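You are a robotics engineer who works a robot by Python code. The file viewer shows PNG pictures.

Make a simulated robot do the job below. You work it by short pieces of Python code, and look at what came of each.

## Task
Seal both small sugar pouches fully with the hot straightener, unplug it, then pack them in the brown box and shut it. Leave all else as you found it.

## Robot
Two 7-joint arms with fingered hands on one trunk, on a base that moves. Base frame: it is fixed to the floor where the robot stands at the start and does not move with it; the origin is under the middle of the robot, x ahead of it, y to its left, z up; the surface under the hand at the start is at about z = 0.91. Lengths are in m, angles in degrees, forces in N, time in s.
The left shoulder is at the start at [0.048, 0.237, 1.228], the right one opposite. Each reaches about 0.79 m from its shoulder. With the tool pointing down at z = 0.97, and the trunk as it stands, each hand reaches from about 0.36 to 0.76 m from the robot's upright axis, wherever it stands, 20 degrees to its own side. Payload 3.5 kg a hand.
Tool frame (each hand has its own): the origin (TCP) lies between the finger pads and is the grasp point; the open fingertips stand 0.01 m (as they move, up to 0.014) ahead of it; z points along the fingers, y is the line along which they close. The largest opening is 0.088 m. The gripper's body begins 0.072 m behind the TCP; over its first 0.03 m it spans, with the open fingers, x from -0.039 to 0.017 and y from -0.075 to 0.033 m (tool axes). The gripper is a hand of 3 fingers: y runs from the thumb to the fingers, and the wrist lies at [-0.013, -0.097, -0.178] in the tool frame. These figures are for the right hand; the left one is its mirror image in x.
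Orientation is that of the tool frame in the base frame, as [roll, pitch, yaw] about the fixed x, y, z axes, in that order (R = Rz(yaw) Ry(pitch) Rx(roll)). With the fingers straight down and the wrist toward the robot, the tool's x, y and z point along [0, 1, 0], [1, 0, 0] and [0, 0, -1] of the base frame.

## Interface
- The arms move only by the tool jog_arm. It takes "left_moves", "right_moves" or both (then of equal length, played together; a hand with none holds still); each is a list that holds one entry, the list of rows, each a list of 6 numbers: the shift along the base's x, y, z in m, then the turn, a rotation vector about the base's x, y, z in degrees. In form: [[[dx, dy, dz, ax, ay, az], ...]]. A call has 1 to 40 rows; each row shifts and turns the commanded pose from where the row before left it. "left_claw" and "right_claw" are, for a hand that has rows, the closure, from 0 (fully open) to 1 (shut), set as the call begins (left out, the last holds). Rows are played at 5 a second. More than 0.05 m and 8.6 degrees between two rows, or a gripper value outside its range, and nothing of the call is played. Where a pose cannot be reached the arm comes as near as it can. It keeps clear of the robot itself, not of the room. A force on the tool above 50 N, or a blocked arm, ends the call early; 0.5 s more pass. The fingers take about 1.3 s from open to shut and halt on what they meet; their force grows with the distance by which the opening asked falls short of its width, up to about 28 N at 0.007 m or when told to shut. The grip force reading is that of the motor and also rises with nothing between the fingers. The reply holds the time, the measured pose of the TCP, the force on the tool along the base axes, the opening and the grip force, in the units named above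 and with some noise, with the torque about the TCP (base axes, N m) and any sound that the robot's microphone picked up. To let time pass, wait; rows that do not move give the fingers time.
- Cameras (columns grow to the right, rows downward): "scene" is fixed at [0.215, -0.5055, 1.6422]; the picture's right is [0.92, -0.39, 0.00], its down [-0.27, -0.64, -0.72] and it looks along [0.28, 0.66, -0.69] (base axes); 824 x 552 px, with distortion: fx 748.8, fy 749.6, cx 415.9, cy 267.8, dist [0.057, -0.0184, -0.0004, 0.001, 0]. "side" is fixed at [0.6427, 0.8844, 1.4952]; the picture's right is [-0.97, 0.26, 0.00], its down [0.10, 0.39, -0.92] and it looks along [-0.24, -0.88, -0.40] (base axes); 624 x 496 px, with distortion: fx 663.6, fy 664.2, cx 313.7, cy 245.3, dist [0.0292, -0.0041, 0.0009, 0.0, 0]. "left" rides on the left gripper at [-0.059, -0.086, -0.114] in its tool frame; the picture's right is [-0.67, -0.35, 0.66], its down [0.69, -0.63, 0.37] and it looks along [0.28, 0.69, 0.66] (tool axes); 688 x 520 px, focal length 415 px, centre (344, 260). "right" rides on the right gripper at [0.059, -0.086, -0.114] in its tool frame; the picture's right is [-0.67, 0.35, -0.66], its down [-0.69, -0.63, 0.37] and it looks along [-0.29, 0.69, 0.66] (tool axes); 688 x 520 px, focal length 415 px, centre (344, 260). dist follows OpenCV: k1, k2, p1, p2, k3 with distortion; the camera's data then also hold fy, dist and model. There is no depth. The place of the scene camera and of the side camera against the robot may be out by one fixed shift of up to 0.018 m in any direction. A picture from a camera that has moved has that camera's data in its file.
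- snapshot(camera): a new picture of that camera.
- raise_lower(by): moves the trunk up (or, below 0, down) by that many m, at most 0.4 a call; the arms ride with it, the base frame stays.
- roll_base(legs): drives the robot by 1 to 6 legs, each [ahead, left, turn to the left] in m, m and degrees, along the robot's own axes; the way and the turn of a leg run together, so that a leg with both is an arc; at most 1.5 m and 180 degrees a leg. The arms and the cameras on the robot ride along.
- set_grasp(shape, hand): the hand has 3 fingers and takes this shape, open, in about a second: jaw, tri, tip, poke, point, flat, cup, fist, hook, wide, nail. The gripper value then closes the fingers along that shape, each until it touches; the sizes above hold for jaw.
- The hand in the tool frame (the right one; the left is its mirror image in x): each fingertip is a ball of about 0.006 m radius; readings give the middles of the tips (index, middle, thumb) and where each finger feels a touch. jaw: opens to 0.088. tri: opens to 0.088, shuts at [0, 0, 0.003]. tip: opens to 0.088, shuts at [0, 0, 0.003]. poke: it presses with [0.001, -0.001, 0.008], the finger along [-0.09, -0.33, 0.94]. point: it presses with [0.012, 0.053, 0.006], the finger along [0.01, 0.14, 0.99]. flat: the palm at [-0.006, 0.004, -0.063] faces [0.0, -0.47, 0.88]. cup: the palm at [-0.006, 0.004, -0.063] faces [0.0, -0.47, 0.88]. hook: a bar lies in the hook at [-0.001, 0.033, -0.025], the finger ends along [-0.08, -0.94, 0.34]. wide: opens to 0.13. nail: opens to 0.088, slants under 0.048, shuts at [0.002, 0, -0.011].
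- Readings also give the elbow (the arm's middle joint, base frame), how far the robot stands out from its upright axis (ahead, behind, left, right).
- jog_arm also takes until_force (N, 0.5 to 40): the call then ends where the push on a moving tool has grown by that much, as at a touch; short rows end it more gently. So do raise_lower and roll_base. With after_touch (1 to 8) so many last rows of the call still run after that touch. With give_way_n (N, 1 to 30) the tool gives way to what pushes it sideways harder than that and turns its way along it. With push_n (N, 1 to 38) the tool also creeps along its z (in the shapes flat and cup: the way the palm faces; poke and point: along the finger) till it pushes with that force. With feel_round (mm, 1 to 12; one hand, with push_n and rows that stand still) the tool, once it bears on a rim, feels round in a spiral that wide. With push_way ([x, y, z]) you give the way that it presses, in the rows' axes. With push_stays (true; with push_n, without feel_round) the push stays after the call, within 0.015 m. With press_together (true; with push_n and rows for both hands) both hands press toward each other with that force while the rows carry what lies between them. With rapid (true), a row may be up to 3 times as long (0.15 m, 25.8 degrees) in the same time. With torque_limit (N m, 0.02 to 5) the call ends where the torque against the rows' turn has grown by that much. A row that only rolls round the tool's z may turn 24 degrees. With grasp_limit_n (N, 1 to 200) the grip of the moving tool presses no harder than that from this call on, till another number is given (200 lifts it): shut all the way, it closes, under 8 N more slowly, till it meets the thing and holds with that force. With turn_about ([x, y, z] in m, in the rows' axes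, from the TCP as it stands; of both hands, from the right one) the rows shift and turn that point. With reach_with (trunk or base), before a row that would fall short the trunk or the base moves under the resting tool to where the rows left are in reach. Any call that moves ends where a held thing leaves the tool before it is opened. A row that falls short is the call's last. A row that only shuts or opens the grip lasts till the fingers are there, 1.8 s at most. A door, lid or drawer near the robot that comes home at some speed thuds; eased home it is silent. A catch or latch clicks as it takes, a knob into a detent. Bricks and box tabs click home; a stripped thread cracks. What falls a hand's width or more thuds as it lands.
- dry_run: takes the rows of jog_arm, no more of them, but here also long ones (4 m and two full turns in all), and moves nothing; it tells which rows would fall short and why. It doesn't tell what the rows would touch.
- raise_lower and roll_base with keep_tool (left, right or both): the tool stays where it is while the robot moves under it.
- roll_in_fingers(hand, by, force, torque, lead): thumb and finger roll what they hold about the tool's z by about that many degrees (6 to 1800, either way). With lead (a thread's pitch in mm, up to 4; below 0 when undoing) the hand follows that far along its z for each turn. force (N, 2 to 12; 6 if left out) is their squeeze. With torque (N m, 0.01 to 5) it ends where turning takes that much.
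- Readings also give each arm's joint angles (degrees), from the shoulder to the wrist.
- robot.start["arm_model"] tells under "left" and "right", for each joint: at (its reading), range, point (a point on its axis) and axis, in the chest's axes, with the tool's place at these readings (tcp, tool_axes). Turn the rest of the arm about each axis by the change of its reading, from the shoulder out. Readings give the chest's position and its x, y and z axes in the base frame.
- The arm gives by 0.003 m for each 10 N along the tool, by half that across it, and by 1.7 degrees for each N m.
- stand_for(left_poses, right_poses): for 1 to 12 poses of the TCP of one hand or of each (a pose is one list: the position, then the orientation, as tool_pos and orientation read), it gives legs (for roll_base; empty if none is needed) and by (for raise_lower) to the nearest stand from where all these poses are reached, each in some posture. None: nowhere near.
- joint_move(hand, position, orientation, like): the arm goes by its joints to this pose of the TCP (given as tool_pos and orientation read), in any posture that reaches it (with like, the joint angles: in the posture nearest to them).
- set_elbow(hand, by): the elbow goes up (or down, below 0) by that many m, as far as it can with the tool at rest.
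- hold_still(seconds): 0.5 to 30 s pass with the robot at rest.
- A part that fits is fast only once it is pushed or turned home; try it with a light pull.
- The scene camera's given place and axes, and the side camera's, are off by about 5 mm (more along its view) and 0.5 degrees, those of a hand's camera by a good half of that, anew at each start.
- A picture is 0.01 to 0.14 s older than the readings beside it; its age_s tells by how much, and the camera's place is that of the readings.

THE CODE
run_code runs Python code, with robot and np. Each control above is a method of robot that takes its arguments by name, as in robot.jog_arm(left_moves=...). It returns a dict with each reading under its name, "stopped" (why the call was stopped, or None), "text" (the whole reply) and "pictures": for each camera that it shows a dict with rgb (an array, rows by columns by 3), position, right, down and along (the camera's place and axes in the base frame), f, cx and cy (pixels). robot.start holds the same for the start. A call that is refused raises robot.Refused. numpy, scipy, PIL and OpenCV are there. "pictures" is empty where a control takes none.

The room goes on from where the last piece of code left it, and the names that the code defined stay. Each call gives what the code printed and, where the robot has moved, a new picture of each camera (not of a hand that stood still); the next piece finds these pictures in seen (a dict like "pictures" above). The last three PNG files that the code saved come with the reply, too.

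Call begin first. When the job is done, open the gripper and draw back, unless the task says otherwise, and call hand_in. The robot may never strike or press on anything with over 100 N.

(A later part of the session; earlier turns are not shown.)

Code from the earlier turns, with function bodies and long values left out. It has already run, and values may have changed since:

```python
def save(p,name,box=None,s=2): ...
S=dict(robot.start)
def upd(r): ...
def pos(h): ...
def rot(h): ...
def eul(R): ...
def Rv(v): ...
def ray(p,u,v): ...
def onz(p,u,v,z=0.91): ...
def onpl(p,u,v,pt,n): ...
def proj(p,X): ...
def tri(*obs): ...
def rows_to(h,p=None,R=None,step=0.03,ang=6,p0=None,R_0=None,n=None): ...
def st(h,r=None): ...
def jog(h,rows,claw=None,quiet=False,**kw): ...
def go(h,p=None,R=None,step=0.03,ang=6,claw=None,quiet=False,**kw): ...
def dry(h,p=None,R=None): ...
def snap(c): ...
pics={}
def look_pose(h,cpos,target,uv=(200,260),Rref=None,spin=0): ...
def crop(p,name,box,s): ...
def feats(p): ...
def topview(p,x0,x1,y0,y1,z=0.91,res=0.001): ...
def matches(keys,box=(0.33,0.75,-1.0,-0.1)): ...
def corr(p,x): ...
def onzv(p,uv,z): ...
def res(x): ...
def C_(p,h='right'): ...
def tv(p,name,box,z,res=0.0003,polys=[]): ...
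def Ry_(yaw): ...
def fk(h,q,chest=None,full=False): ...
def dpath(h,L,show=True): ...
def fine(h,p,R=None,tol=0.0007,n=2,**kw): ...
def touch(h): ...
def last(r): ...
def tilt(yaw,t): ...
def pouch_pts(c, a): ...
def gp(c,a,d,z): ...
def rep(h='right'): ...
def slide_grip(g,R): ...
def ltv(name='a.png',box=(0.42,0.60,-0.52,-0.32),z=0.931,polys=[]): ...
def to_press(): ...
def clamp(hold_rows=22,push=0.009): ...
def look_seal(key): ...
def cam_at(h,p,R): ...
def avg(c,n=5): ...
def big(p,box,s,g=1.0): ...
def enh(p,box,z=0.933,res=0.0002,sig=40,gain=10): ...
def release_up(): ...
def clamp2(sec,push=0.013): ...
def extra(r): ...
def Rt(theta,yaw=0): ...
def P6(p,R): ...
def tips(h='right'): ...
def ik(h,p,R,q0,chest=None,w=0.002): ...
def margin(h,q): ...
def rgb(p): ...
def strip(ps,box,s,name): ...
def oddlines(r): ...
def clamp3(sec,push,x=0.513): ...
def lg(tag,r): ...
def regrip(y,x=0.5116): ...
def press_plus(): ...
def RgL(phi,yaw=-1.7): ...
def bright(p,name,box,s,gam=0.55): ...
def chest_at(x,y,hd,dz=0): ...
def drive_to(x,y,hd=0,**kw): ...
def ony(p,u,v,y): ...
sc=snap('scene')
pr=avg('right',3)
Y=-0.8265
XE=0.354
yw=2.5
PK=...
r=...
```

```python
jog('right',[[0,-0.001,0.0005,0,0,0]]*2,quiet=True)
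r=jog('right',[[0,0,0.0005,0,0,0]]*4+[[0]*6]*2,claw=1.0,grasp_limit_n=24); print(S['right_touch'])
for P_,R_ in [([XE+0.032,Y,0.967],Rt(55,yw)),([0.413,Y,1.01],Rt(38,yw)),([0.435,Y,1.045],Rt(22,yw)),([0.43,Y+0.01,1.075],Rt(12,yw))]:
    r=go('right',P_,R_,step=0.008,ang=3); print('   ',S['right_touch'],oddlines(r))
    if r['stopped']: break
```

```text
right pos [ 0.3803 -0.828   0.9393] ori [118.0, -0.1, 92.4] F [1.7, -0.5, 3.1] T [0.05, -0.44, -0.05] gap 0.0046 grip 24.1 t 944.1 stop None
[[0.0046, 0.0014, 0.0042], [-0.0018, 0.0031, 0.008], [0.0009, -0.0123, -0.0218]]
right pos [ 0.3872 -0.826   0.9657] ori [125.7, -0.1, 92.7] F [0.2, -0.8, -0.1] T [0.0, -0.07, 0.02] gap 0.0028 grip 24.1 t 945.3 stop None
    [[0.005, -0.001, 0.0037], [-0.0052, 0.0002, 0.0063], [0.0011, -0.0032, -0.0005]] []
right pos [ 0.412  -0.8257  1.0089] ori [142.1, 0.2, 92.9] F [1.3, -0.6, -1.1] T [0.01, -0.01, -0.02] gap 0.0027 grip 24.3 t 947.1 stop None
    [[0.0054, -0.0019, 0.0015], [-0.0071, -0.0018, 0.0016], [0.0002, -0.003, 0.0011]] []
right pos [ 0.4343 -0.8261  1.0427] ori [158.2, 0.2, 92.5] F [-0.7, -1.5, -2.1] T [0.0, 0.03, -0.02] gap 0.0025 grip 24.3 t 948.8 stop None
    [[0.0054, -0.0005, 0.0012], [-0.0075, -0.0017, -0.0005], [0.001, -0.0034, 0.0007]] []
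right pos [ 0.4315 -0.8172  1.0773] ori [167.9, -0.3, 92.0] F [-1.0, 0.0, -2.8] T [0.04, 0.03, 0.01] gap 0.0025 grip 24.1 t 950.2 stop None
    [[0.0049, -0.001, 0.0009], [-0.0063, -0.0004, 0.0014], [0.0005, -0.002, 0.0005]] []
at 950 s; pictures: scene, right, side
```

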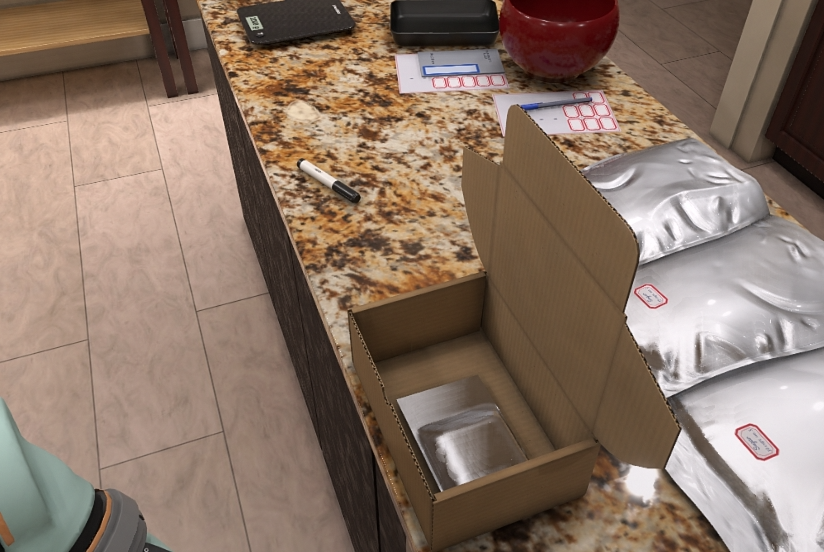

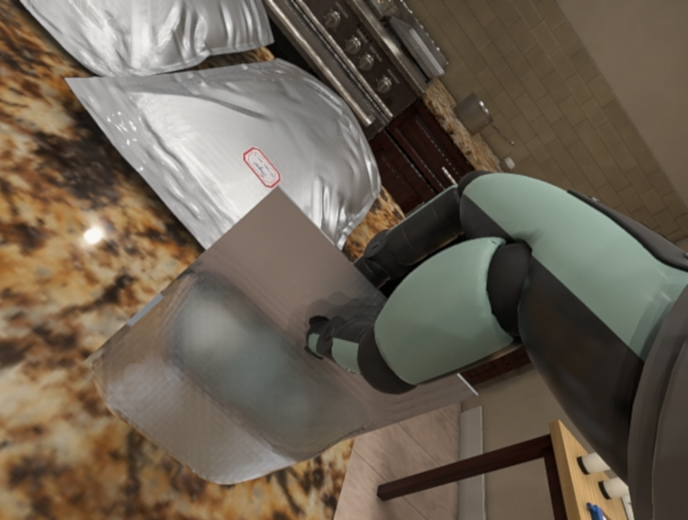

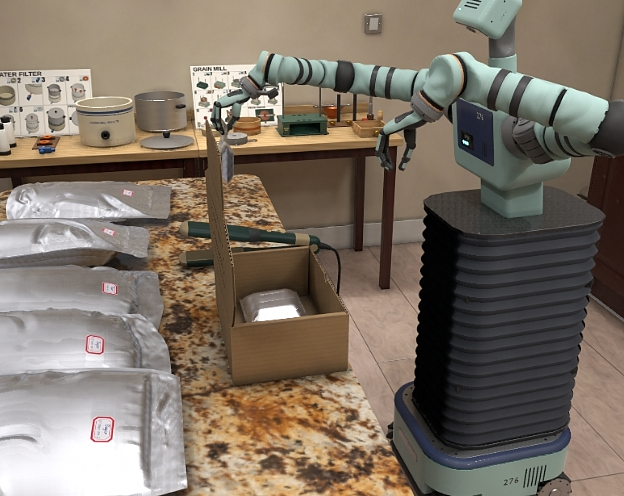

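```python
r=upd(robot.raise_lower(by=0.07)); st('right')
go('right',[0.42,-0.79,1.19],Rt(8),step=0.015)
drive_to(-0.255,0.185); st('right'); print(S['right_touch'])
drive_to(-0.05,0.175,0,keep_tool='right'); st('right'); print(S['right_joint angles'])
PB=[([0.43,-0.02,1.18],Rt(4,45)),([0.445,0.005,1.165],Rt(5,88.5)),([0.448,0.02,1.06],Rt(8,88.5)),([0.448,-0.03,1.035],Rt(25,88.5)),([0.447,-0.07,1.0],Rt(30,88.5))]
r=dpath('right',PB)
```

```text
right pos [ 0.4315 -0.8175  1.1448] ori [168.0, -0.2, 92.2] F [-0.4, -0.1, -2.3] T [0.01, -0.01, -0.01] gap 0.002 grip 23.6 t 951.6 stop None
right pos [ 0.4181 -0.7899  1.1908] ori [172.0, -0.2, 90.1] F [-0.1, -0.6, -2.2] T [0.01, -0.04, -0.01] gap 0.0023 grip 24.2 t 953.6 stop None
base [-0.263, 0.191, 0.8] None []
right pos [ 0.4202 -0.0242  1.1916] ori [172.0, 0.0, 90.8] F [-0.3, -0.6, -2.3] T [0.02, -0.03, -0.01] gap 0.0017 grip 23.9 t 958.1 stop None
[[0.0049, -0.0003, 0.0017], [-0.0087, -0.0008, 0.0003], [0.0003, -0.0018, 0.0006]]
base [-0.0548, 0.1739, 0.2] None []
right pos [ 0.4176 -0.0251  1.1926] ori [172.0, -0.1, 91.1] F [-0.3, -0.8, -2.1] T [0.0, -0.03, 0.02] gap 0.0017 grip 24.2 t 962.8 stop None
[79.5, 73.3, -45.3, 125.4, 100.6, -107.0, 101.3]
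10 every row is in reach
at 963 s; pictures: scene, right, left, side
```

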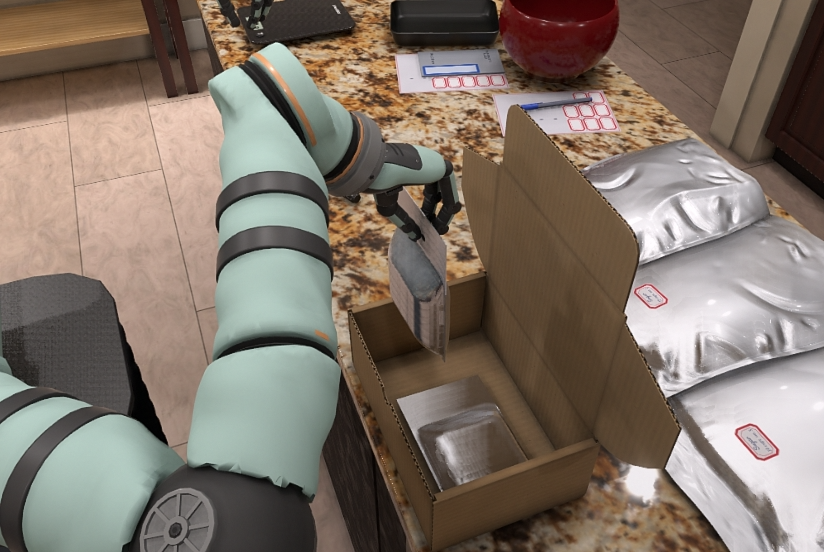

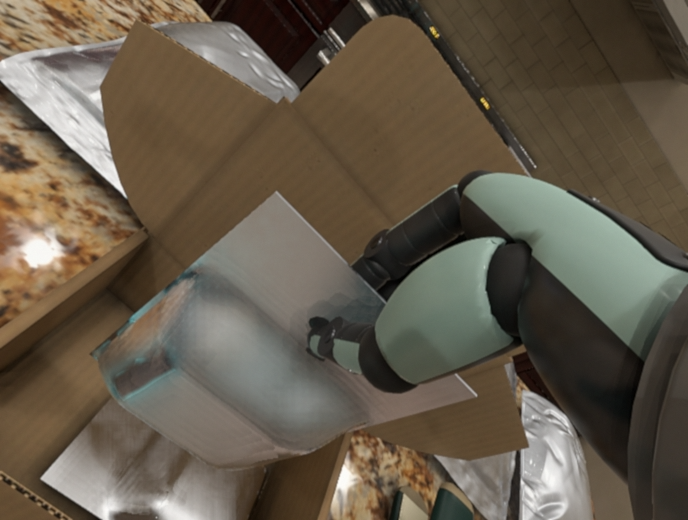

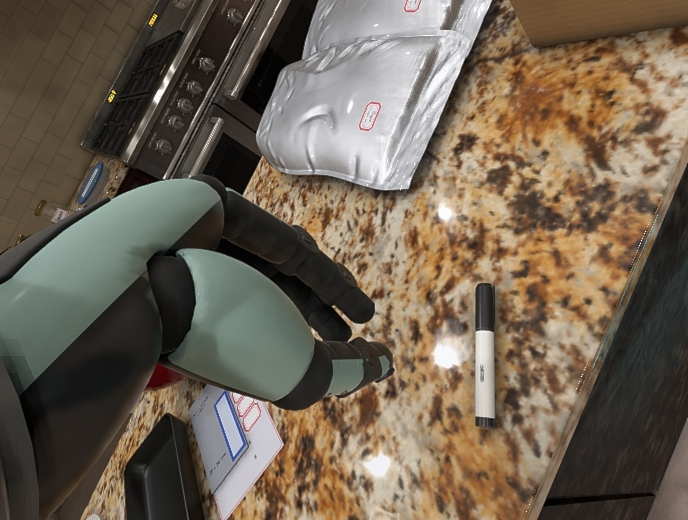

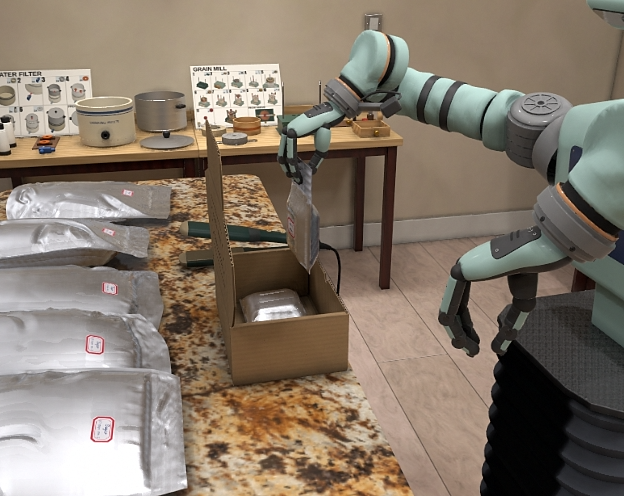

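```python
go('right',*PB[0],step=0.012,ang=4)
go('right',[0.446,0.018,1.16],Rt(4,88.5),step=0.012,ang=3)
ps=snap('side'); crop(ps,'a.png',(170,20,400,400),3)
```

```text
right pos [ 0.4305 -0.0194  1.1791] ori [175.9, -0.3, 134.8] F [0.7, -0.2, -1.8] T [-0.01, -0.02, -0.01] gap 0.0017 grip 24.1 t 965.5 stop None
right pos [0.446  0.0186 1.1599] ori [176.2, 0.4, 178.6] F [-0.1, 0.6, -2.3] T [0.03, 0.01, 0.0] gap 0.0017 grip 24.1 t 968.8 stop None
at 969 s; pictures: scene, right, side, a.png
```

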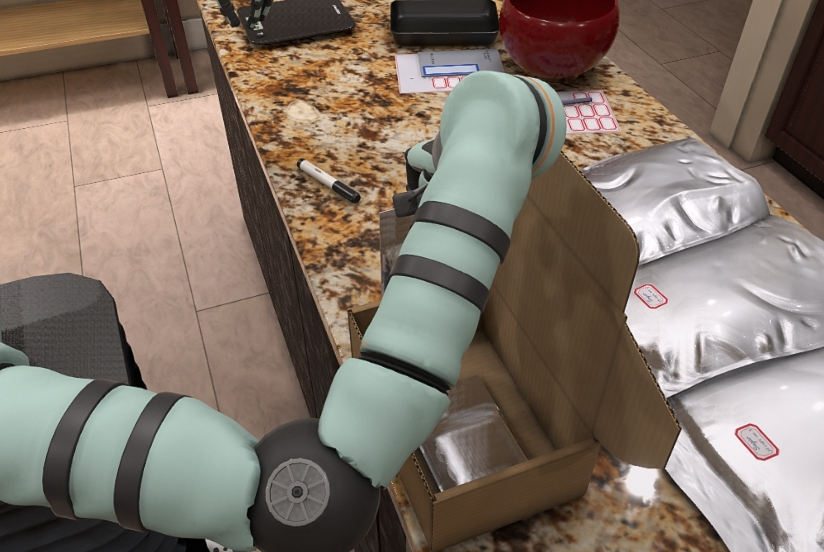

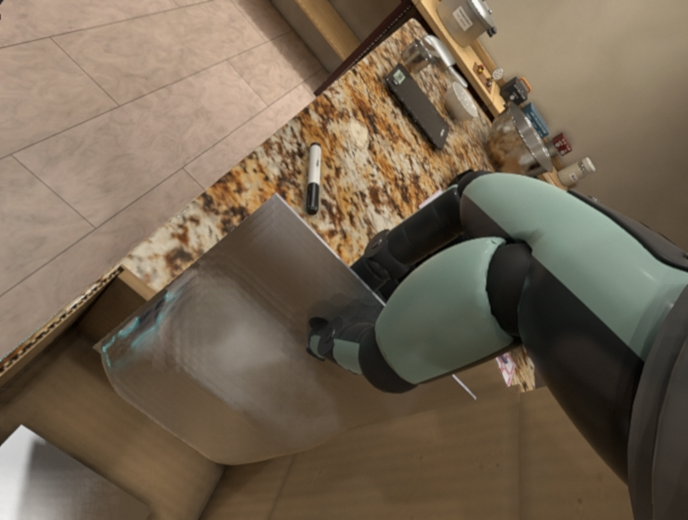

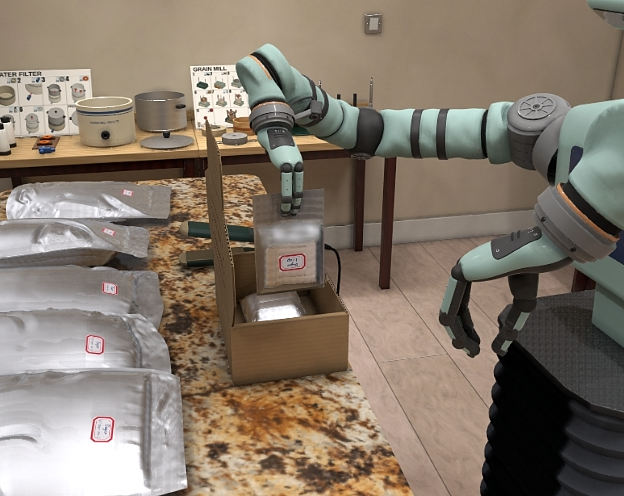

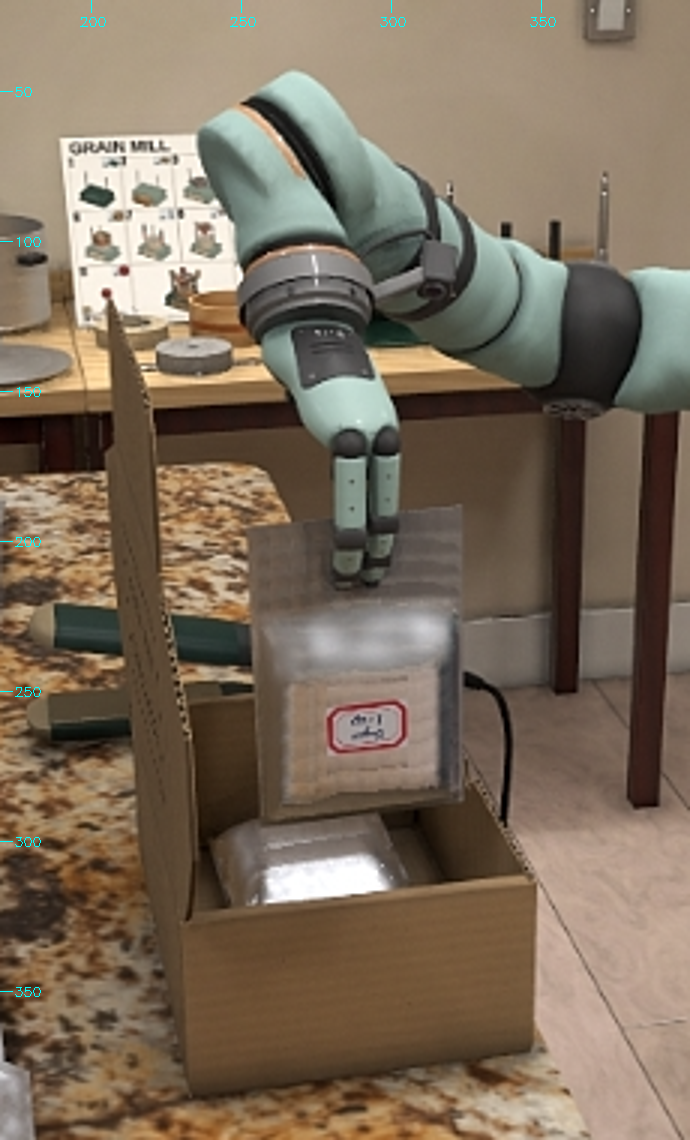

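```python
pr=C_(snap('right')); sc=snap('scene')
print('bottom front corner',tri((ps,324.3,286.5),(pr,94,347.5)))
print('FL corner',tri((ps,348,312),(pr,121,265),(sc,348.5,311)))
r=go('right',[0.448,0.018,1.055],Rt(4,88.5),step=0.006,until_force=2)
crop(snap('side'),'a.png',(170,60,400,400),3)
```

```text
bottom front corner (array([0.3914, 0.0152, 1.0309]), [0.0008, 0.0008])
FL corner (array([0.3712, 0.0673, 1.0112]), [0.0008, 0.0056, 0.0061])
right pos [0.4464 0.0178 1.0544] ori [176.0, -0.2, 178.6] F [0.0, 1.5, -2.8] T [0.03, 0.0, -0.02] gap 0.0017 grip 24.1 t 973.8 stop None
at 974 s; pictures: scene, right, side, a.png
```

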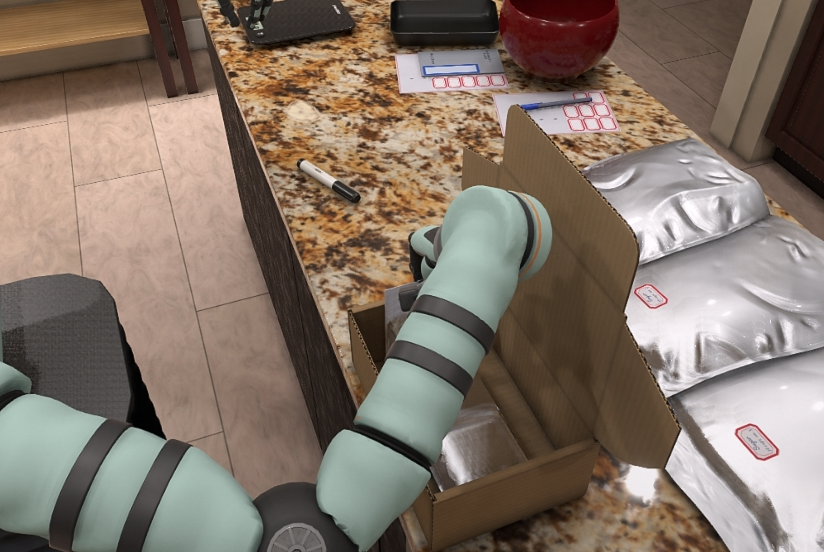

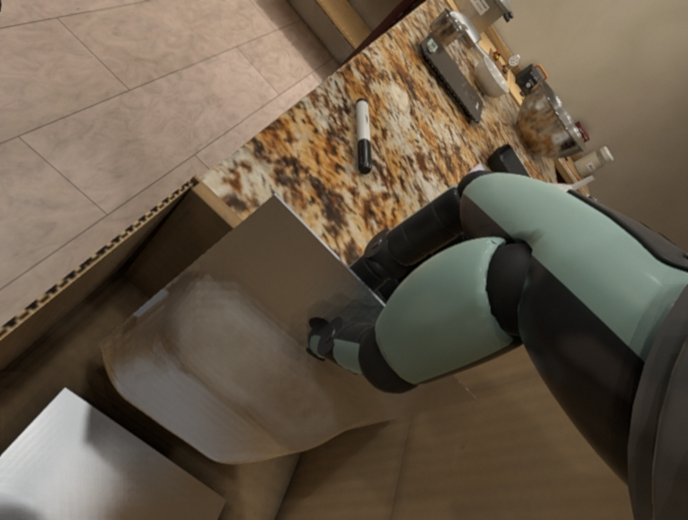

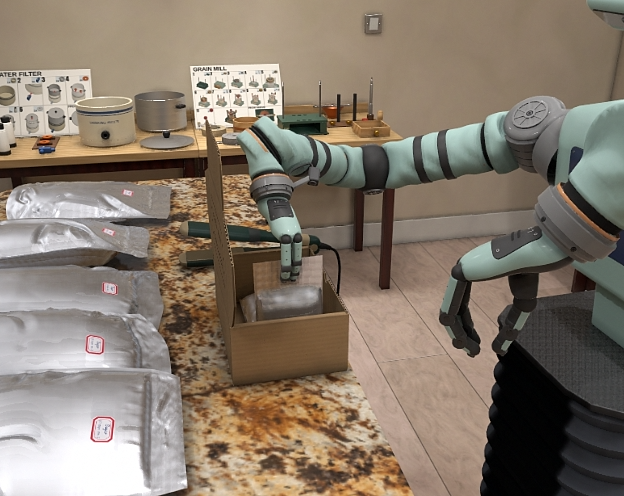

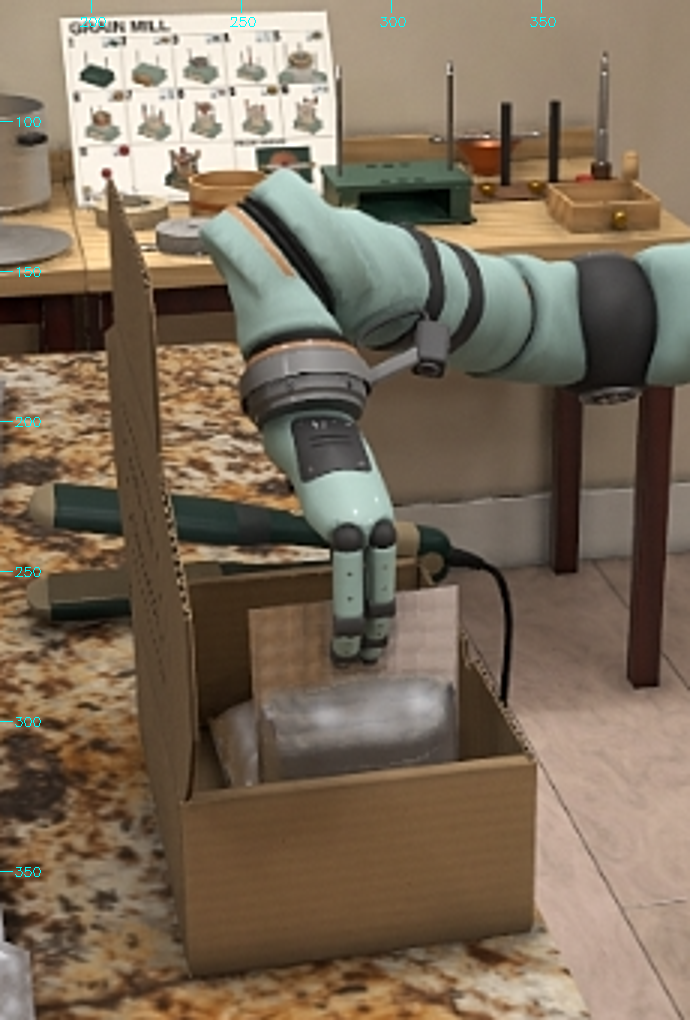

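```python
r=go('right',[0.45,0.014,1.047],Rt(24,88.5),step=0.004,ang=3,until_force=3)
if not r['stopped']: r=go('right',[0.45,-0.028,1.037],Rt(30,88.5),step=0.004,ang=3,until_force=3.5)
if not r['stopped']: r=go('right',[0.449,-0.058,1.016],Rt(31,88.5),step=0.004,ang=3,until_force=3.5)
print(S['right_touch'])
crop(snap('side'),'a.png',(170,60,400,400),3)
```

```text
right pos [0.4506 0.0141 1.0482] ori [155.8, 0.2, 178.1] F [0.0, -0.4, -3.0] T [0.0, 0.02, 0.02] gap 0.0017 grip 24.3 t 975.6 stop None
right pos [ 0.4493 -0.0271  1.0373] ori [149.8, -0.1, 179.0] F [0.0, -0.3, 0.3] T [-0.01, 0.0, 0.01] gap 0.002 grip 24.3 t 978.3 stop None
right pos [ 0.4476 -0.0602  1.0171] ori [149.2, 0.1, 178.5] F [0.4, 1.1, 0.2] T [0.08, 0.04, -0.02] gap 0.0013 grip 23.8 t 980.8 stop None
[[0.0046, -0.001, 0.0021], [-0.0105, -0.002, 0.0027], [-0.0001, -0.0033, 0.0015]]
at 981 s; pictures: scene, right, side, a.png
```

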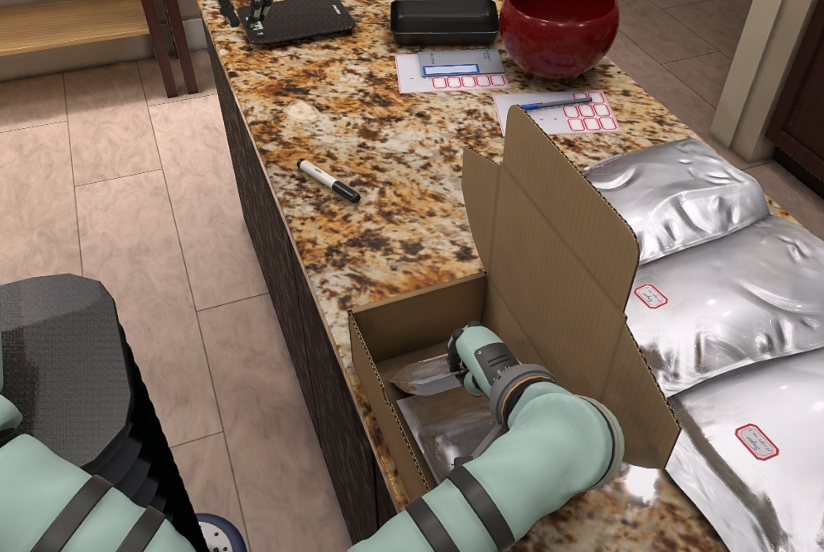

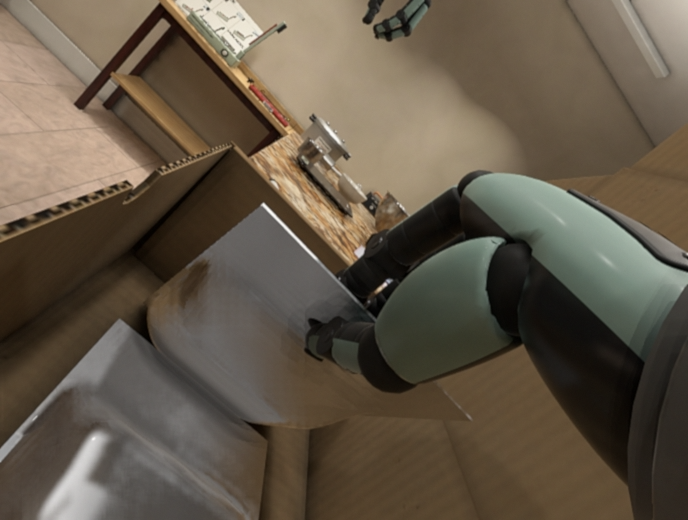

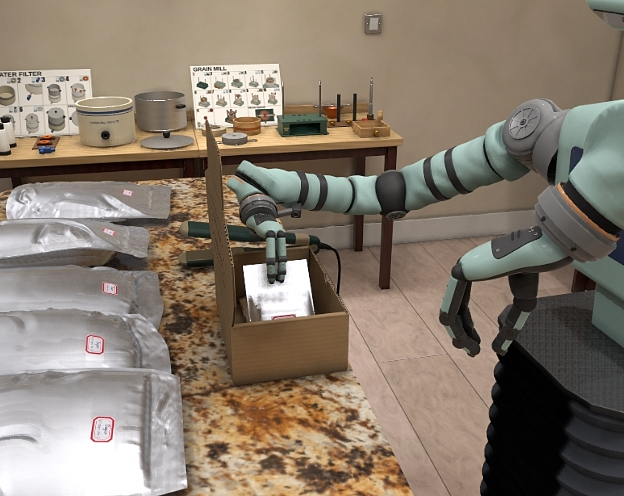

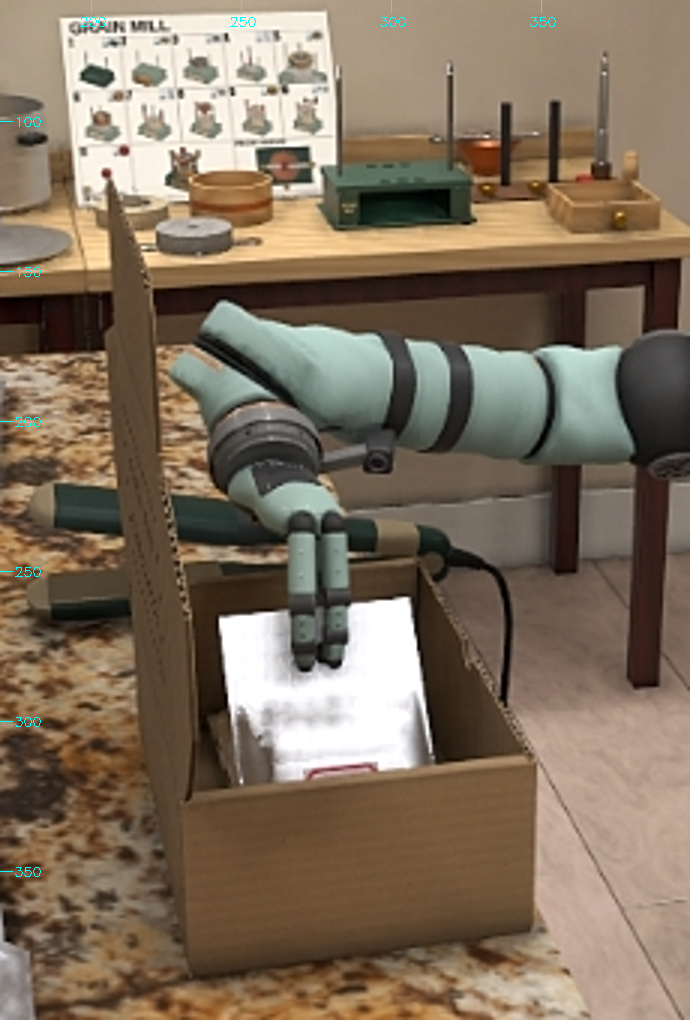

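```python
r=go('right',[0.447,-0.069,1.002],Rt(31,88.5),step=0.004,ang=3,until_force=3)
r=jog('right',[[0]*6]*2,claw=0.8); print(oddlines(r))
r=jog('right',[[0]*6]*2,claw=0.5); print(oddlines(r),S['right_touch'],tips('right'))
```

```text
right pos [ 0.4483 -0.0651  1.0072] ori [148.6, -0.3, 178.4] F [-0.5, 0.1, 1.1] T [0.09, -0.01, 0.01] gap 0.002 grip 24.0 t 982.2 stop stopped in row 5 (right hand): the force on the tool changed by as much as was asked; the commanded pose now lies on the row's line, as far along as the tool got
right pos [ 0.4485 -0.0638  1.0076] ori [148.8, -0.4, 178.4] F [0.0, -0.8, 0.2] T [0.02, -0.01, -0.02] gap 0.0192 grip 0.0 t 983.9 stop None
[]
right pos [ 0.4485 -0.0638  1.0076] ori [148.8, -0.4, 178.4] F [0.1, -0.2, -0.2] T [-0.03, 0.04, 0.02] gap 0.045 grip 0.1 t 985.1 stop None
[] [None, None, [-0.0001, -0.0284, -0.0106]] [[ 0.4444 -0.0381  1.0206]
 [ 0.4587 -0.0389  1.0185]
 [ 0.4481 -0.0879  0.9894]]
at 985 s; pictures: scene, right, side
```

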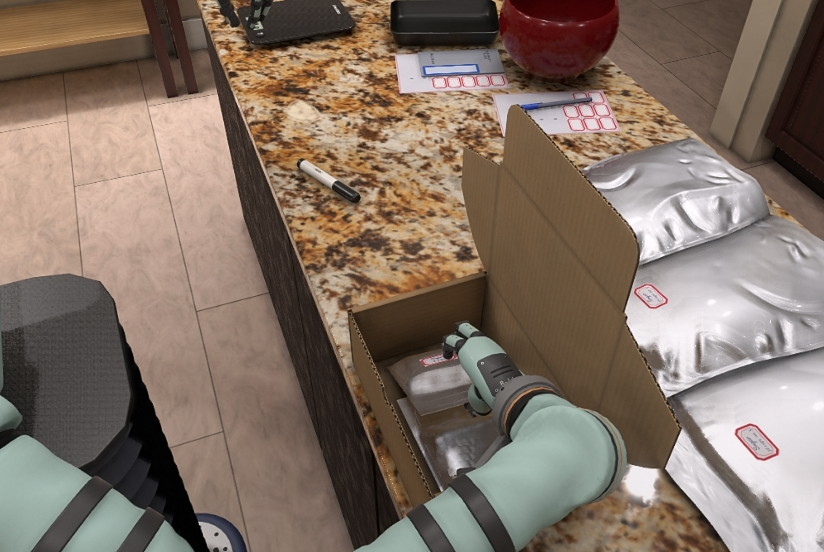

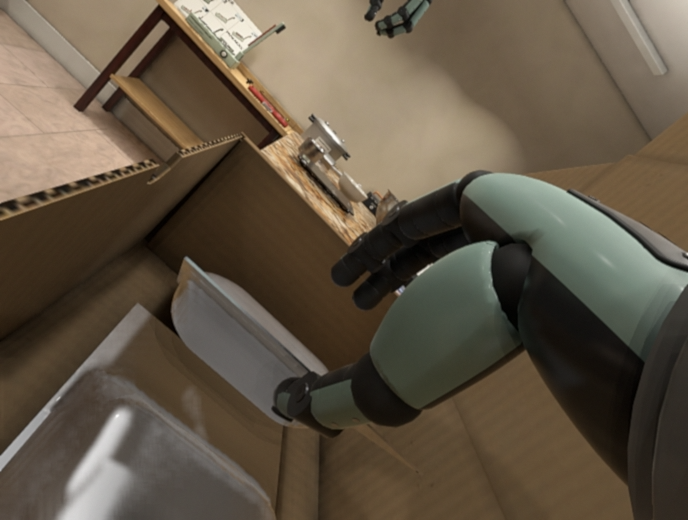

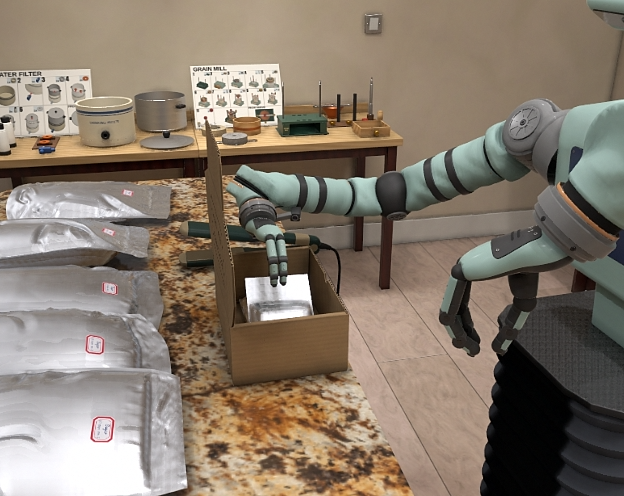

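```python
r=go('right',[0.447,-0.093,0.994],Rt(14,88.5),step=0.004,ang=3,until_force=3); print(oddlines(r),S['right_touch'],tips('right'))
save(snap('right'),'a.png')
r=go('right',[0.443,-0.098,1.05],Rt(8,88.5),step=0.008,ang=3,until_force=2.5); print(oddlines(r))
```

```text
right pos [ 0.4479 -0.0939  0.993 ] ori [166.0, -0.1, 178.4] F [0.0, 0.0, 0.3] T [-0.01, -0.03, -0.01] gap 0.0444 grip 0.0 t 987.4 stop None
[] [None, None, [-0.0001, -0.0284, -0.0106]] [[ 0.4438 -0.0655  0.9978]
 [ 0.4581 -0.0669  0.9961]
 [ 0.4468 -0.1214  0.9825]]
right pos [ 0.4429 -0.0968  1.0502] ori [171.9, 0.5, 178.3] F [0.4, 0.0, 1.1] T [-0.01, -0.02, -0.02] gap 0.044 grip 0.0 t 990.1 stop None
[]
at 990 s; pictures: scene, right, side, a.png
```

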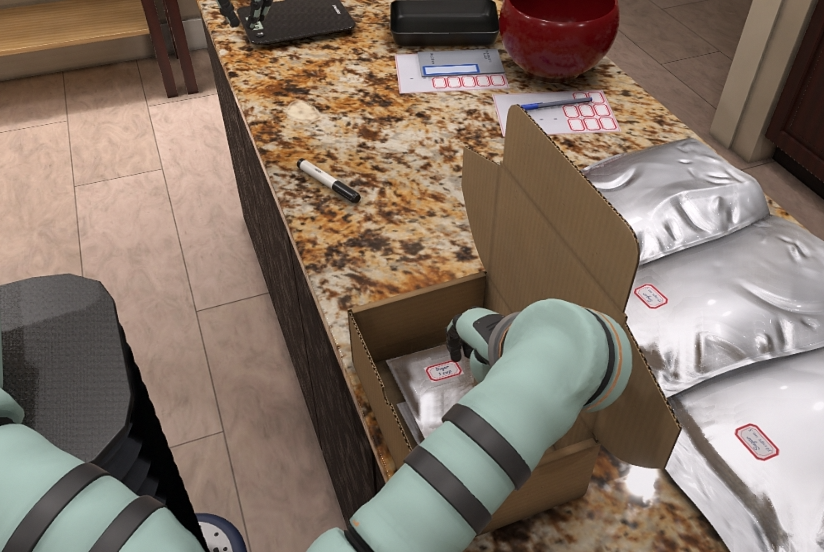

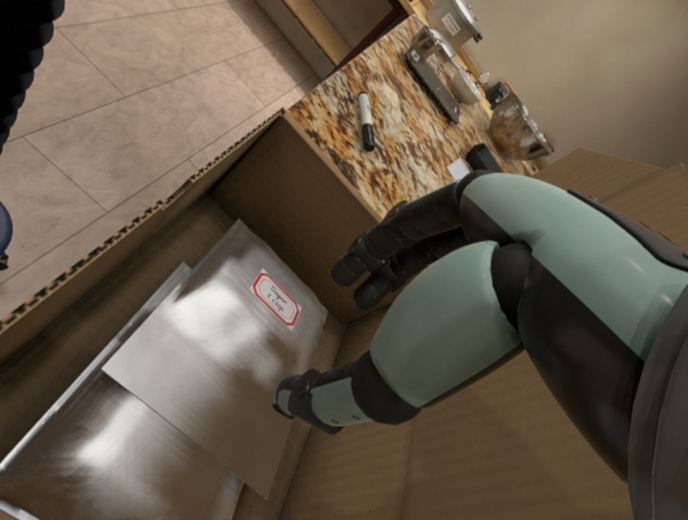

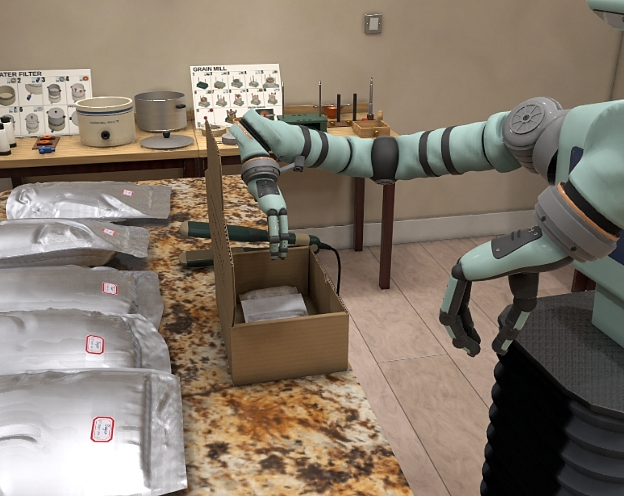

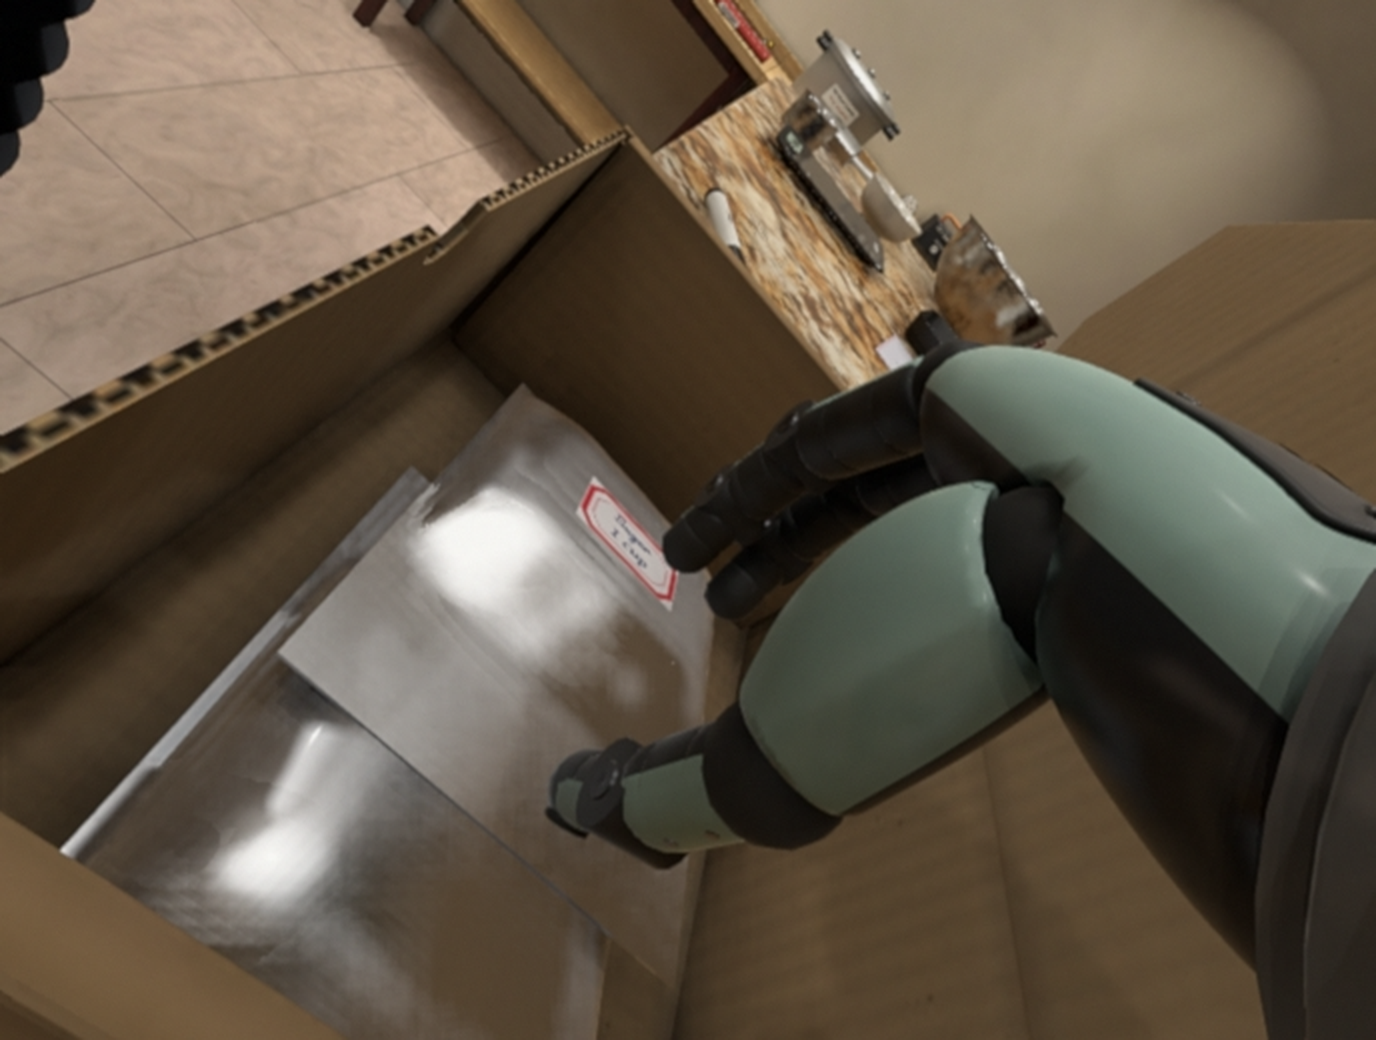

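```python
go('right',[0.435,-0.10,1.13],Rt(0,80),step=0.015,quiet=True)
go('right',[0.42,-0.13,1.17],Rt(0,45),quiet=True)
go('right',[0.41,-0.16,1.17],Rt(0,0))
pics['box2']=avg('right',3)
drive_to(-0.30,0.175)
pics['box3']=avg('right',3); pics['sc_box']=avg('scene',4); pics['sd_box']=avg('side',4)
crop(pics['sc_box'],'a.png',(330,90,700,552),3)
```

```text
right pos [ 0.4078 -0.1615  1.1704] ori [179.9, 0.0, 90.2] F [-0.7, -0.4, -0.4] T [0.02, -0.02, -0.02] gap 0.044 grip 0.0 t 995.7 stop None
base [-0.2955, 0.1739, 0.0] None []
at 998 s; pictures: scene, right, left, side, a.png
```

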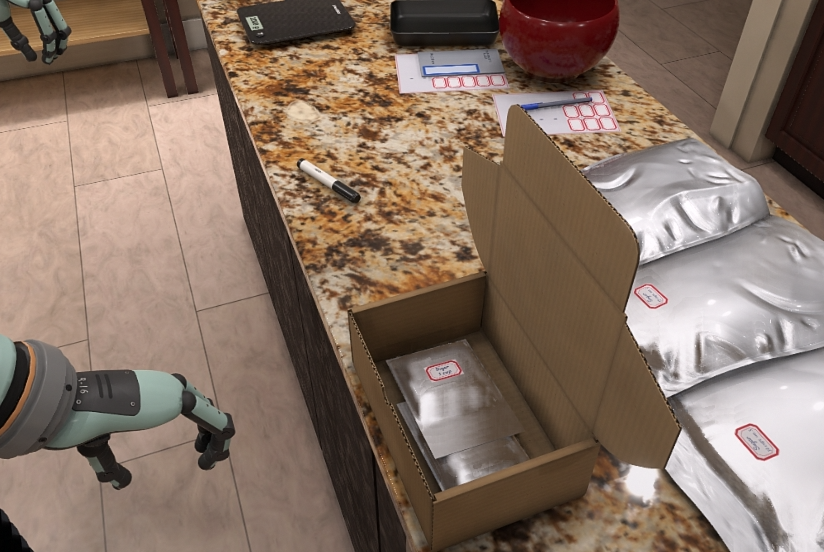

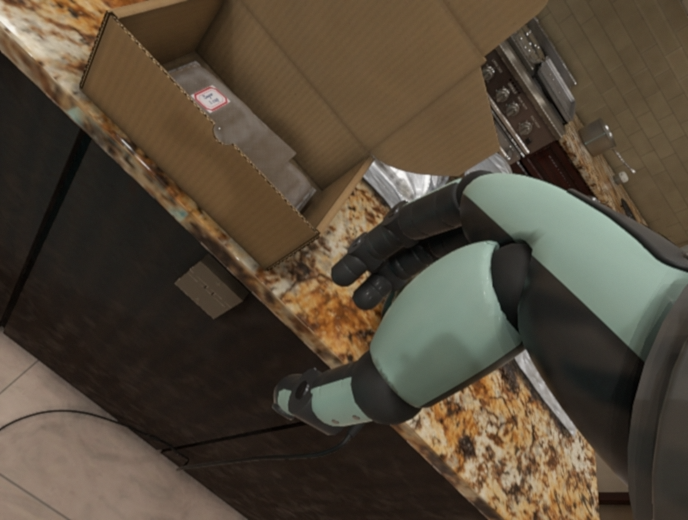

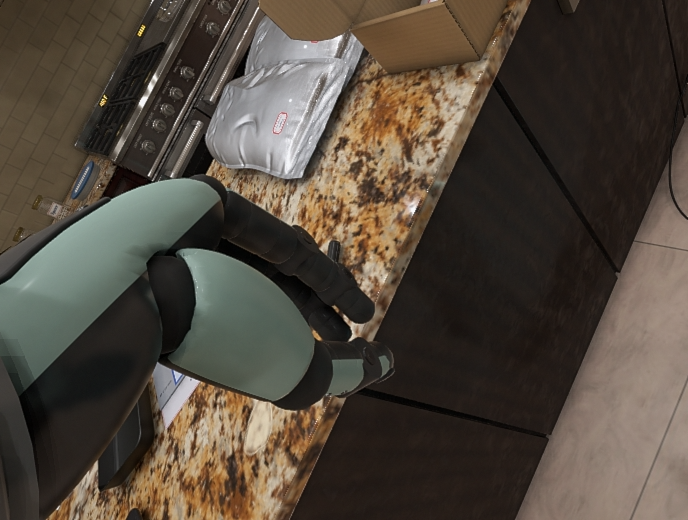

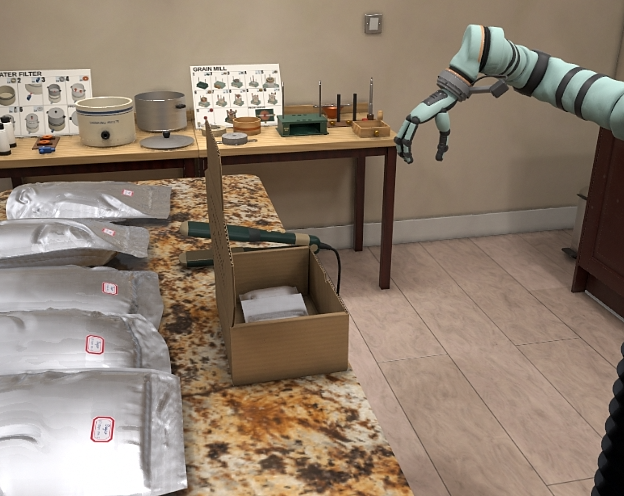

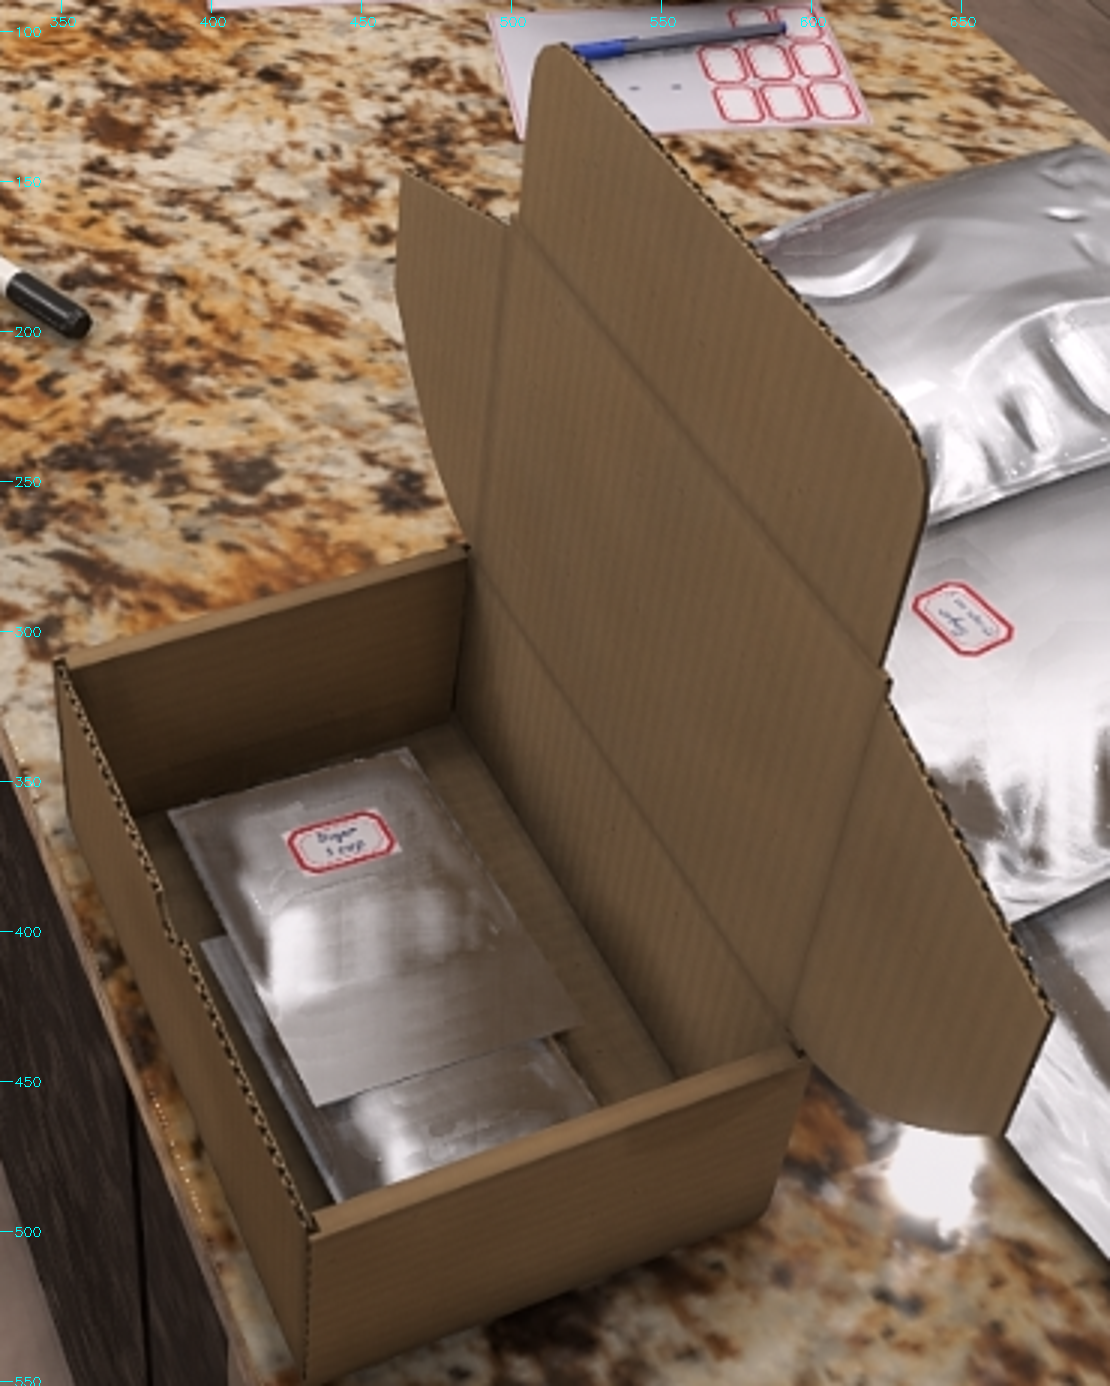

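```python
drive_to(-0.30,-0.52)
r=upd(robot.raise_lower(by=-0.22)); st('left'); st('right'); print(S['trunk travel left (down, up)'],S['chest position'],S['stands out'])
print(S['left_joint angles'],S['right_joint angles'])
pl=avg('left',3); pr=avg('right',3)
bright(pl,'a.png',(344,0,688,400),3); bright(pr,'b.png',(0,0,344,400),3)
```

```text
base [-0.3031, -0.5108, -0.2] None []
left pos [ 0.12   -0.2387  0.9705] ori [-180.0, 0.2, 60.0] F [-0.1, 0.3, -0.4] T [-0.01, 0.03, 0.01] gap 0.0082 grip 0.0 t 1005.4 stop None
right pos [ 0.1549 -0.8493  0.9504] ori [179.8, -0.3, 89.5] F [0.9, -0.2, -0.2] T [0.02, -0.04, -0.01] gap 0.044 grip 0.2 t 1005.4 stop None
[-0.073, 0.382] [-0.2175, -0.5158, 0.977] [0.515, 0.26, 0.559, 0.547]
[71.9, 134.0, -27.7, 132.6, 146.5, -59.9, 21.4] [62.1, 136.1, -26.2, 131.3, 124.4, -58.4, 55.9]
at 1005 s; pictures: scene, right, left, side, a.png, b.png
```

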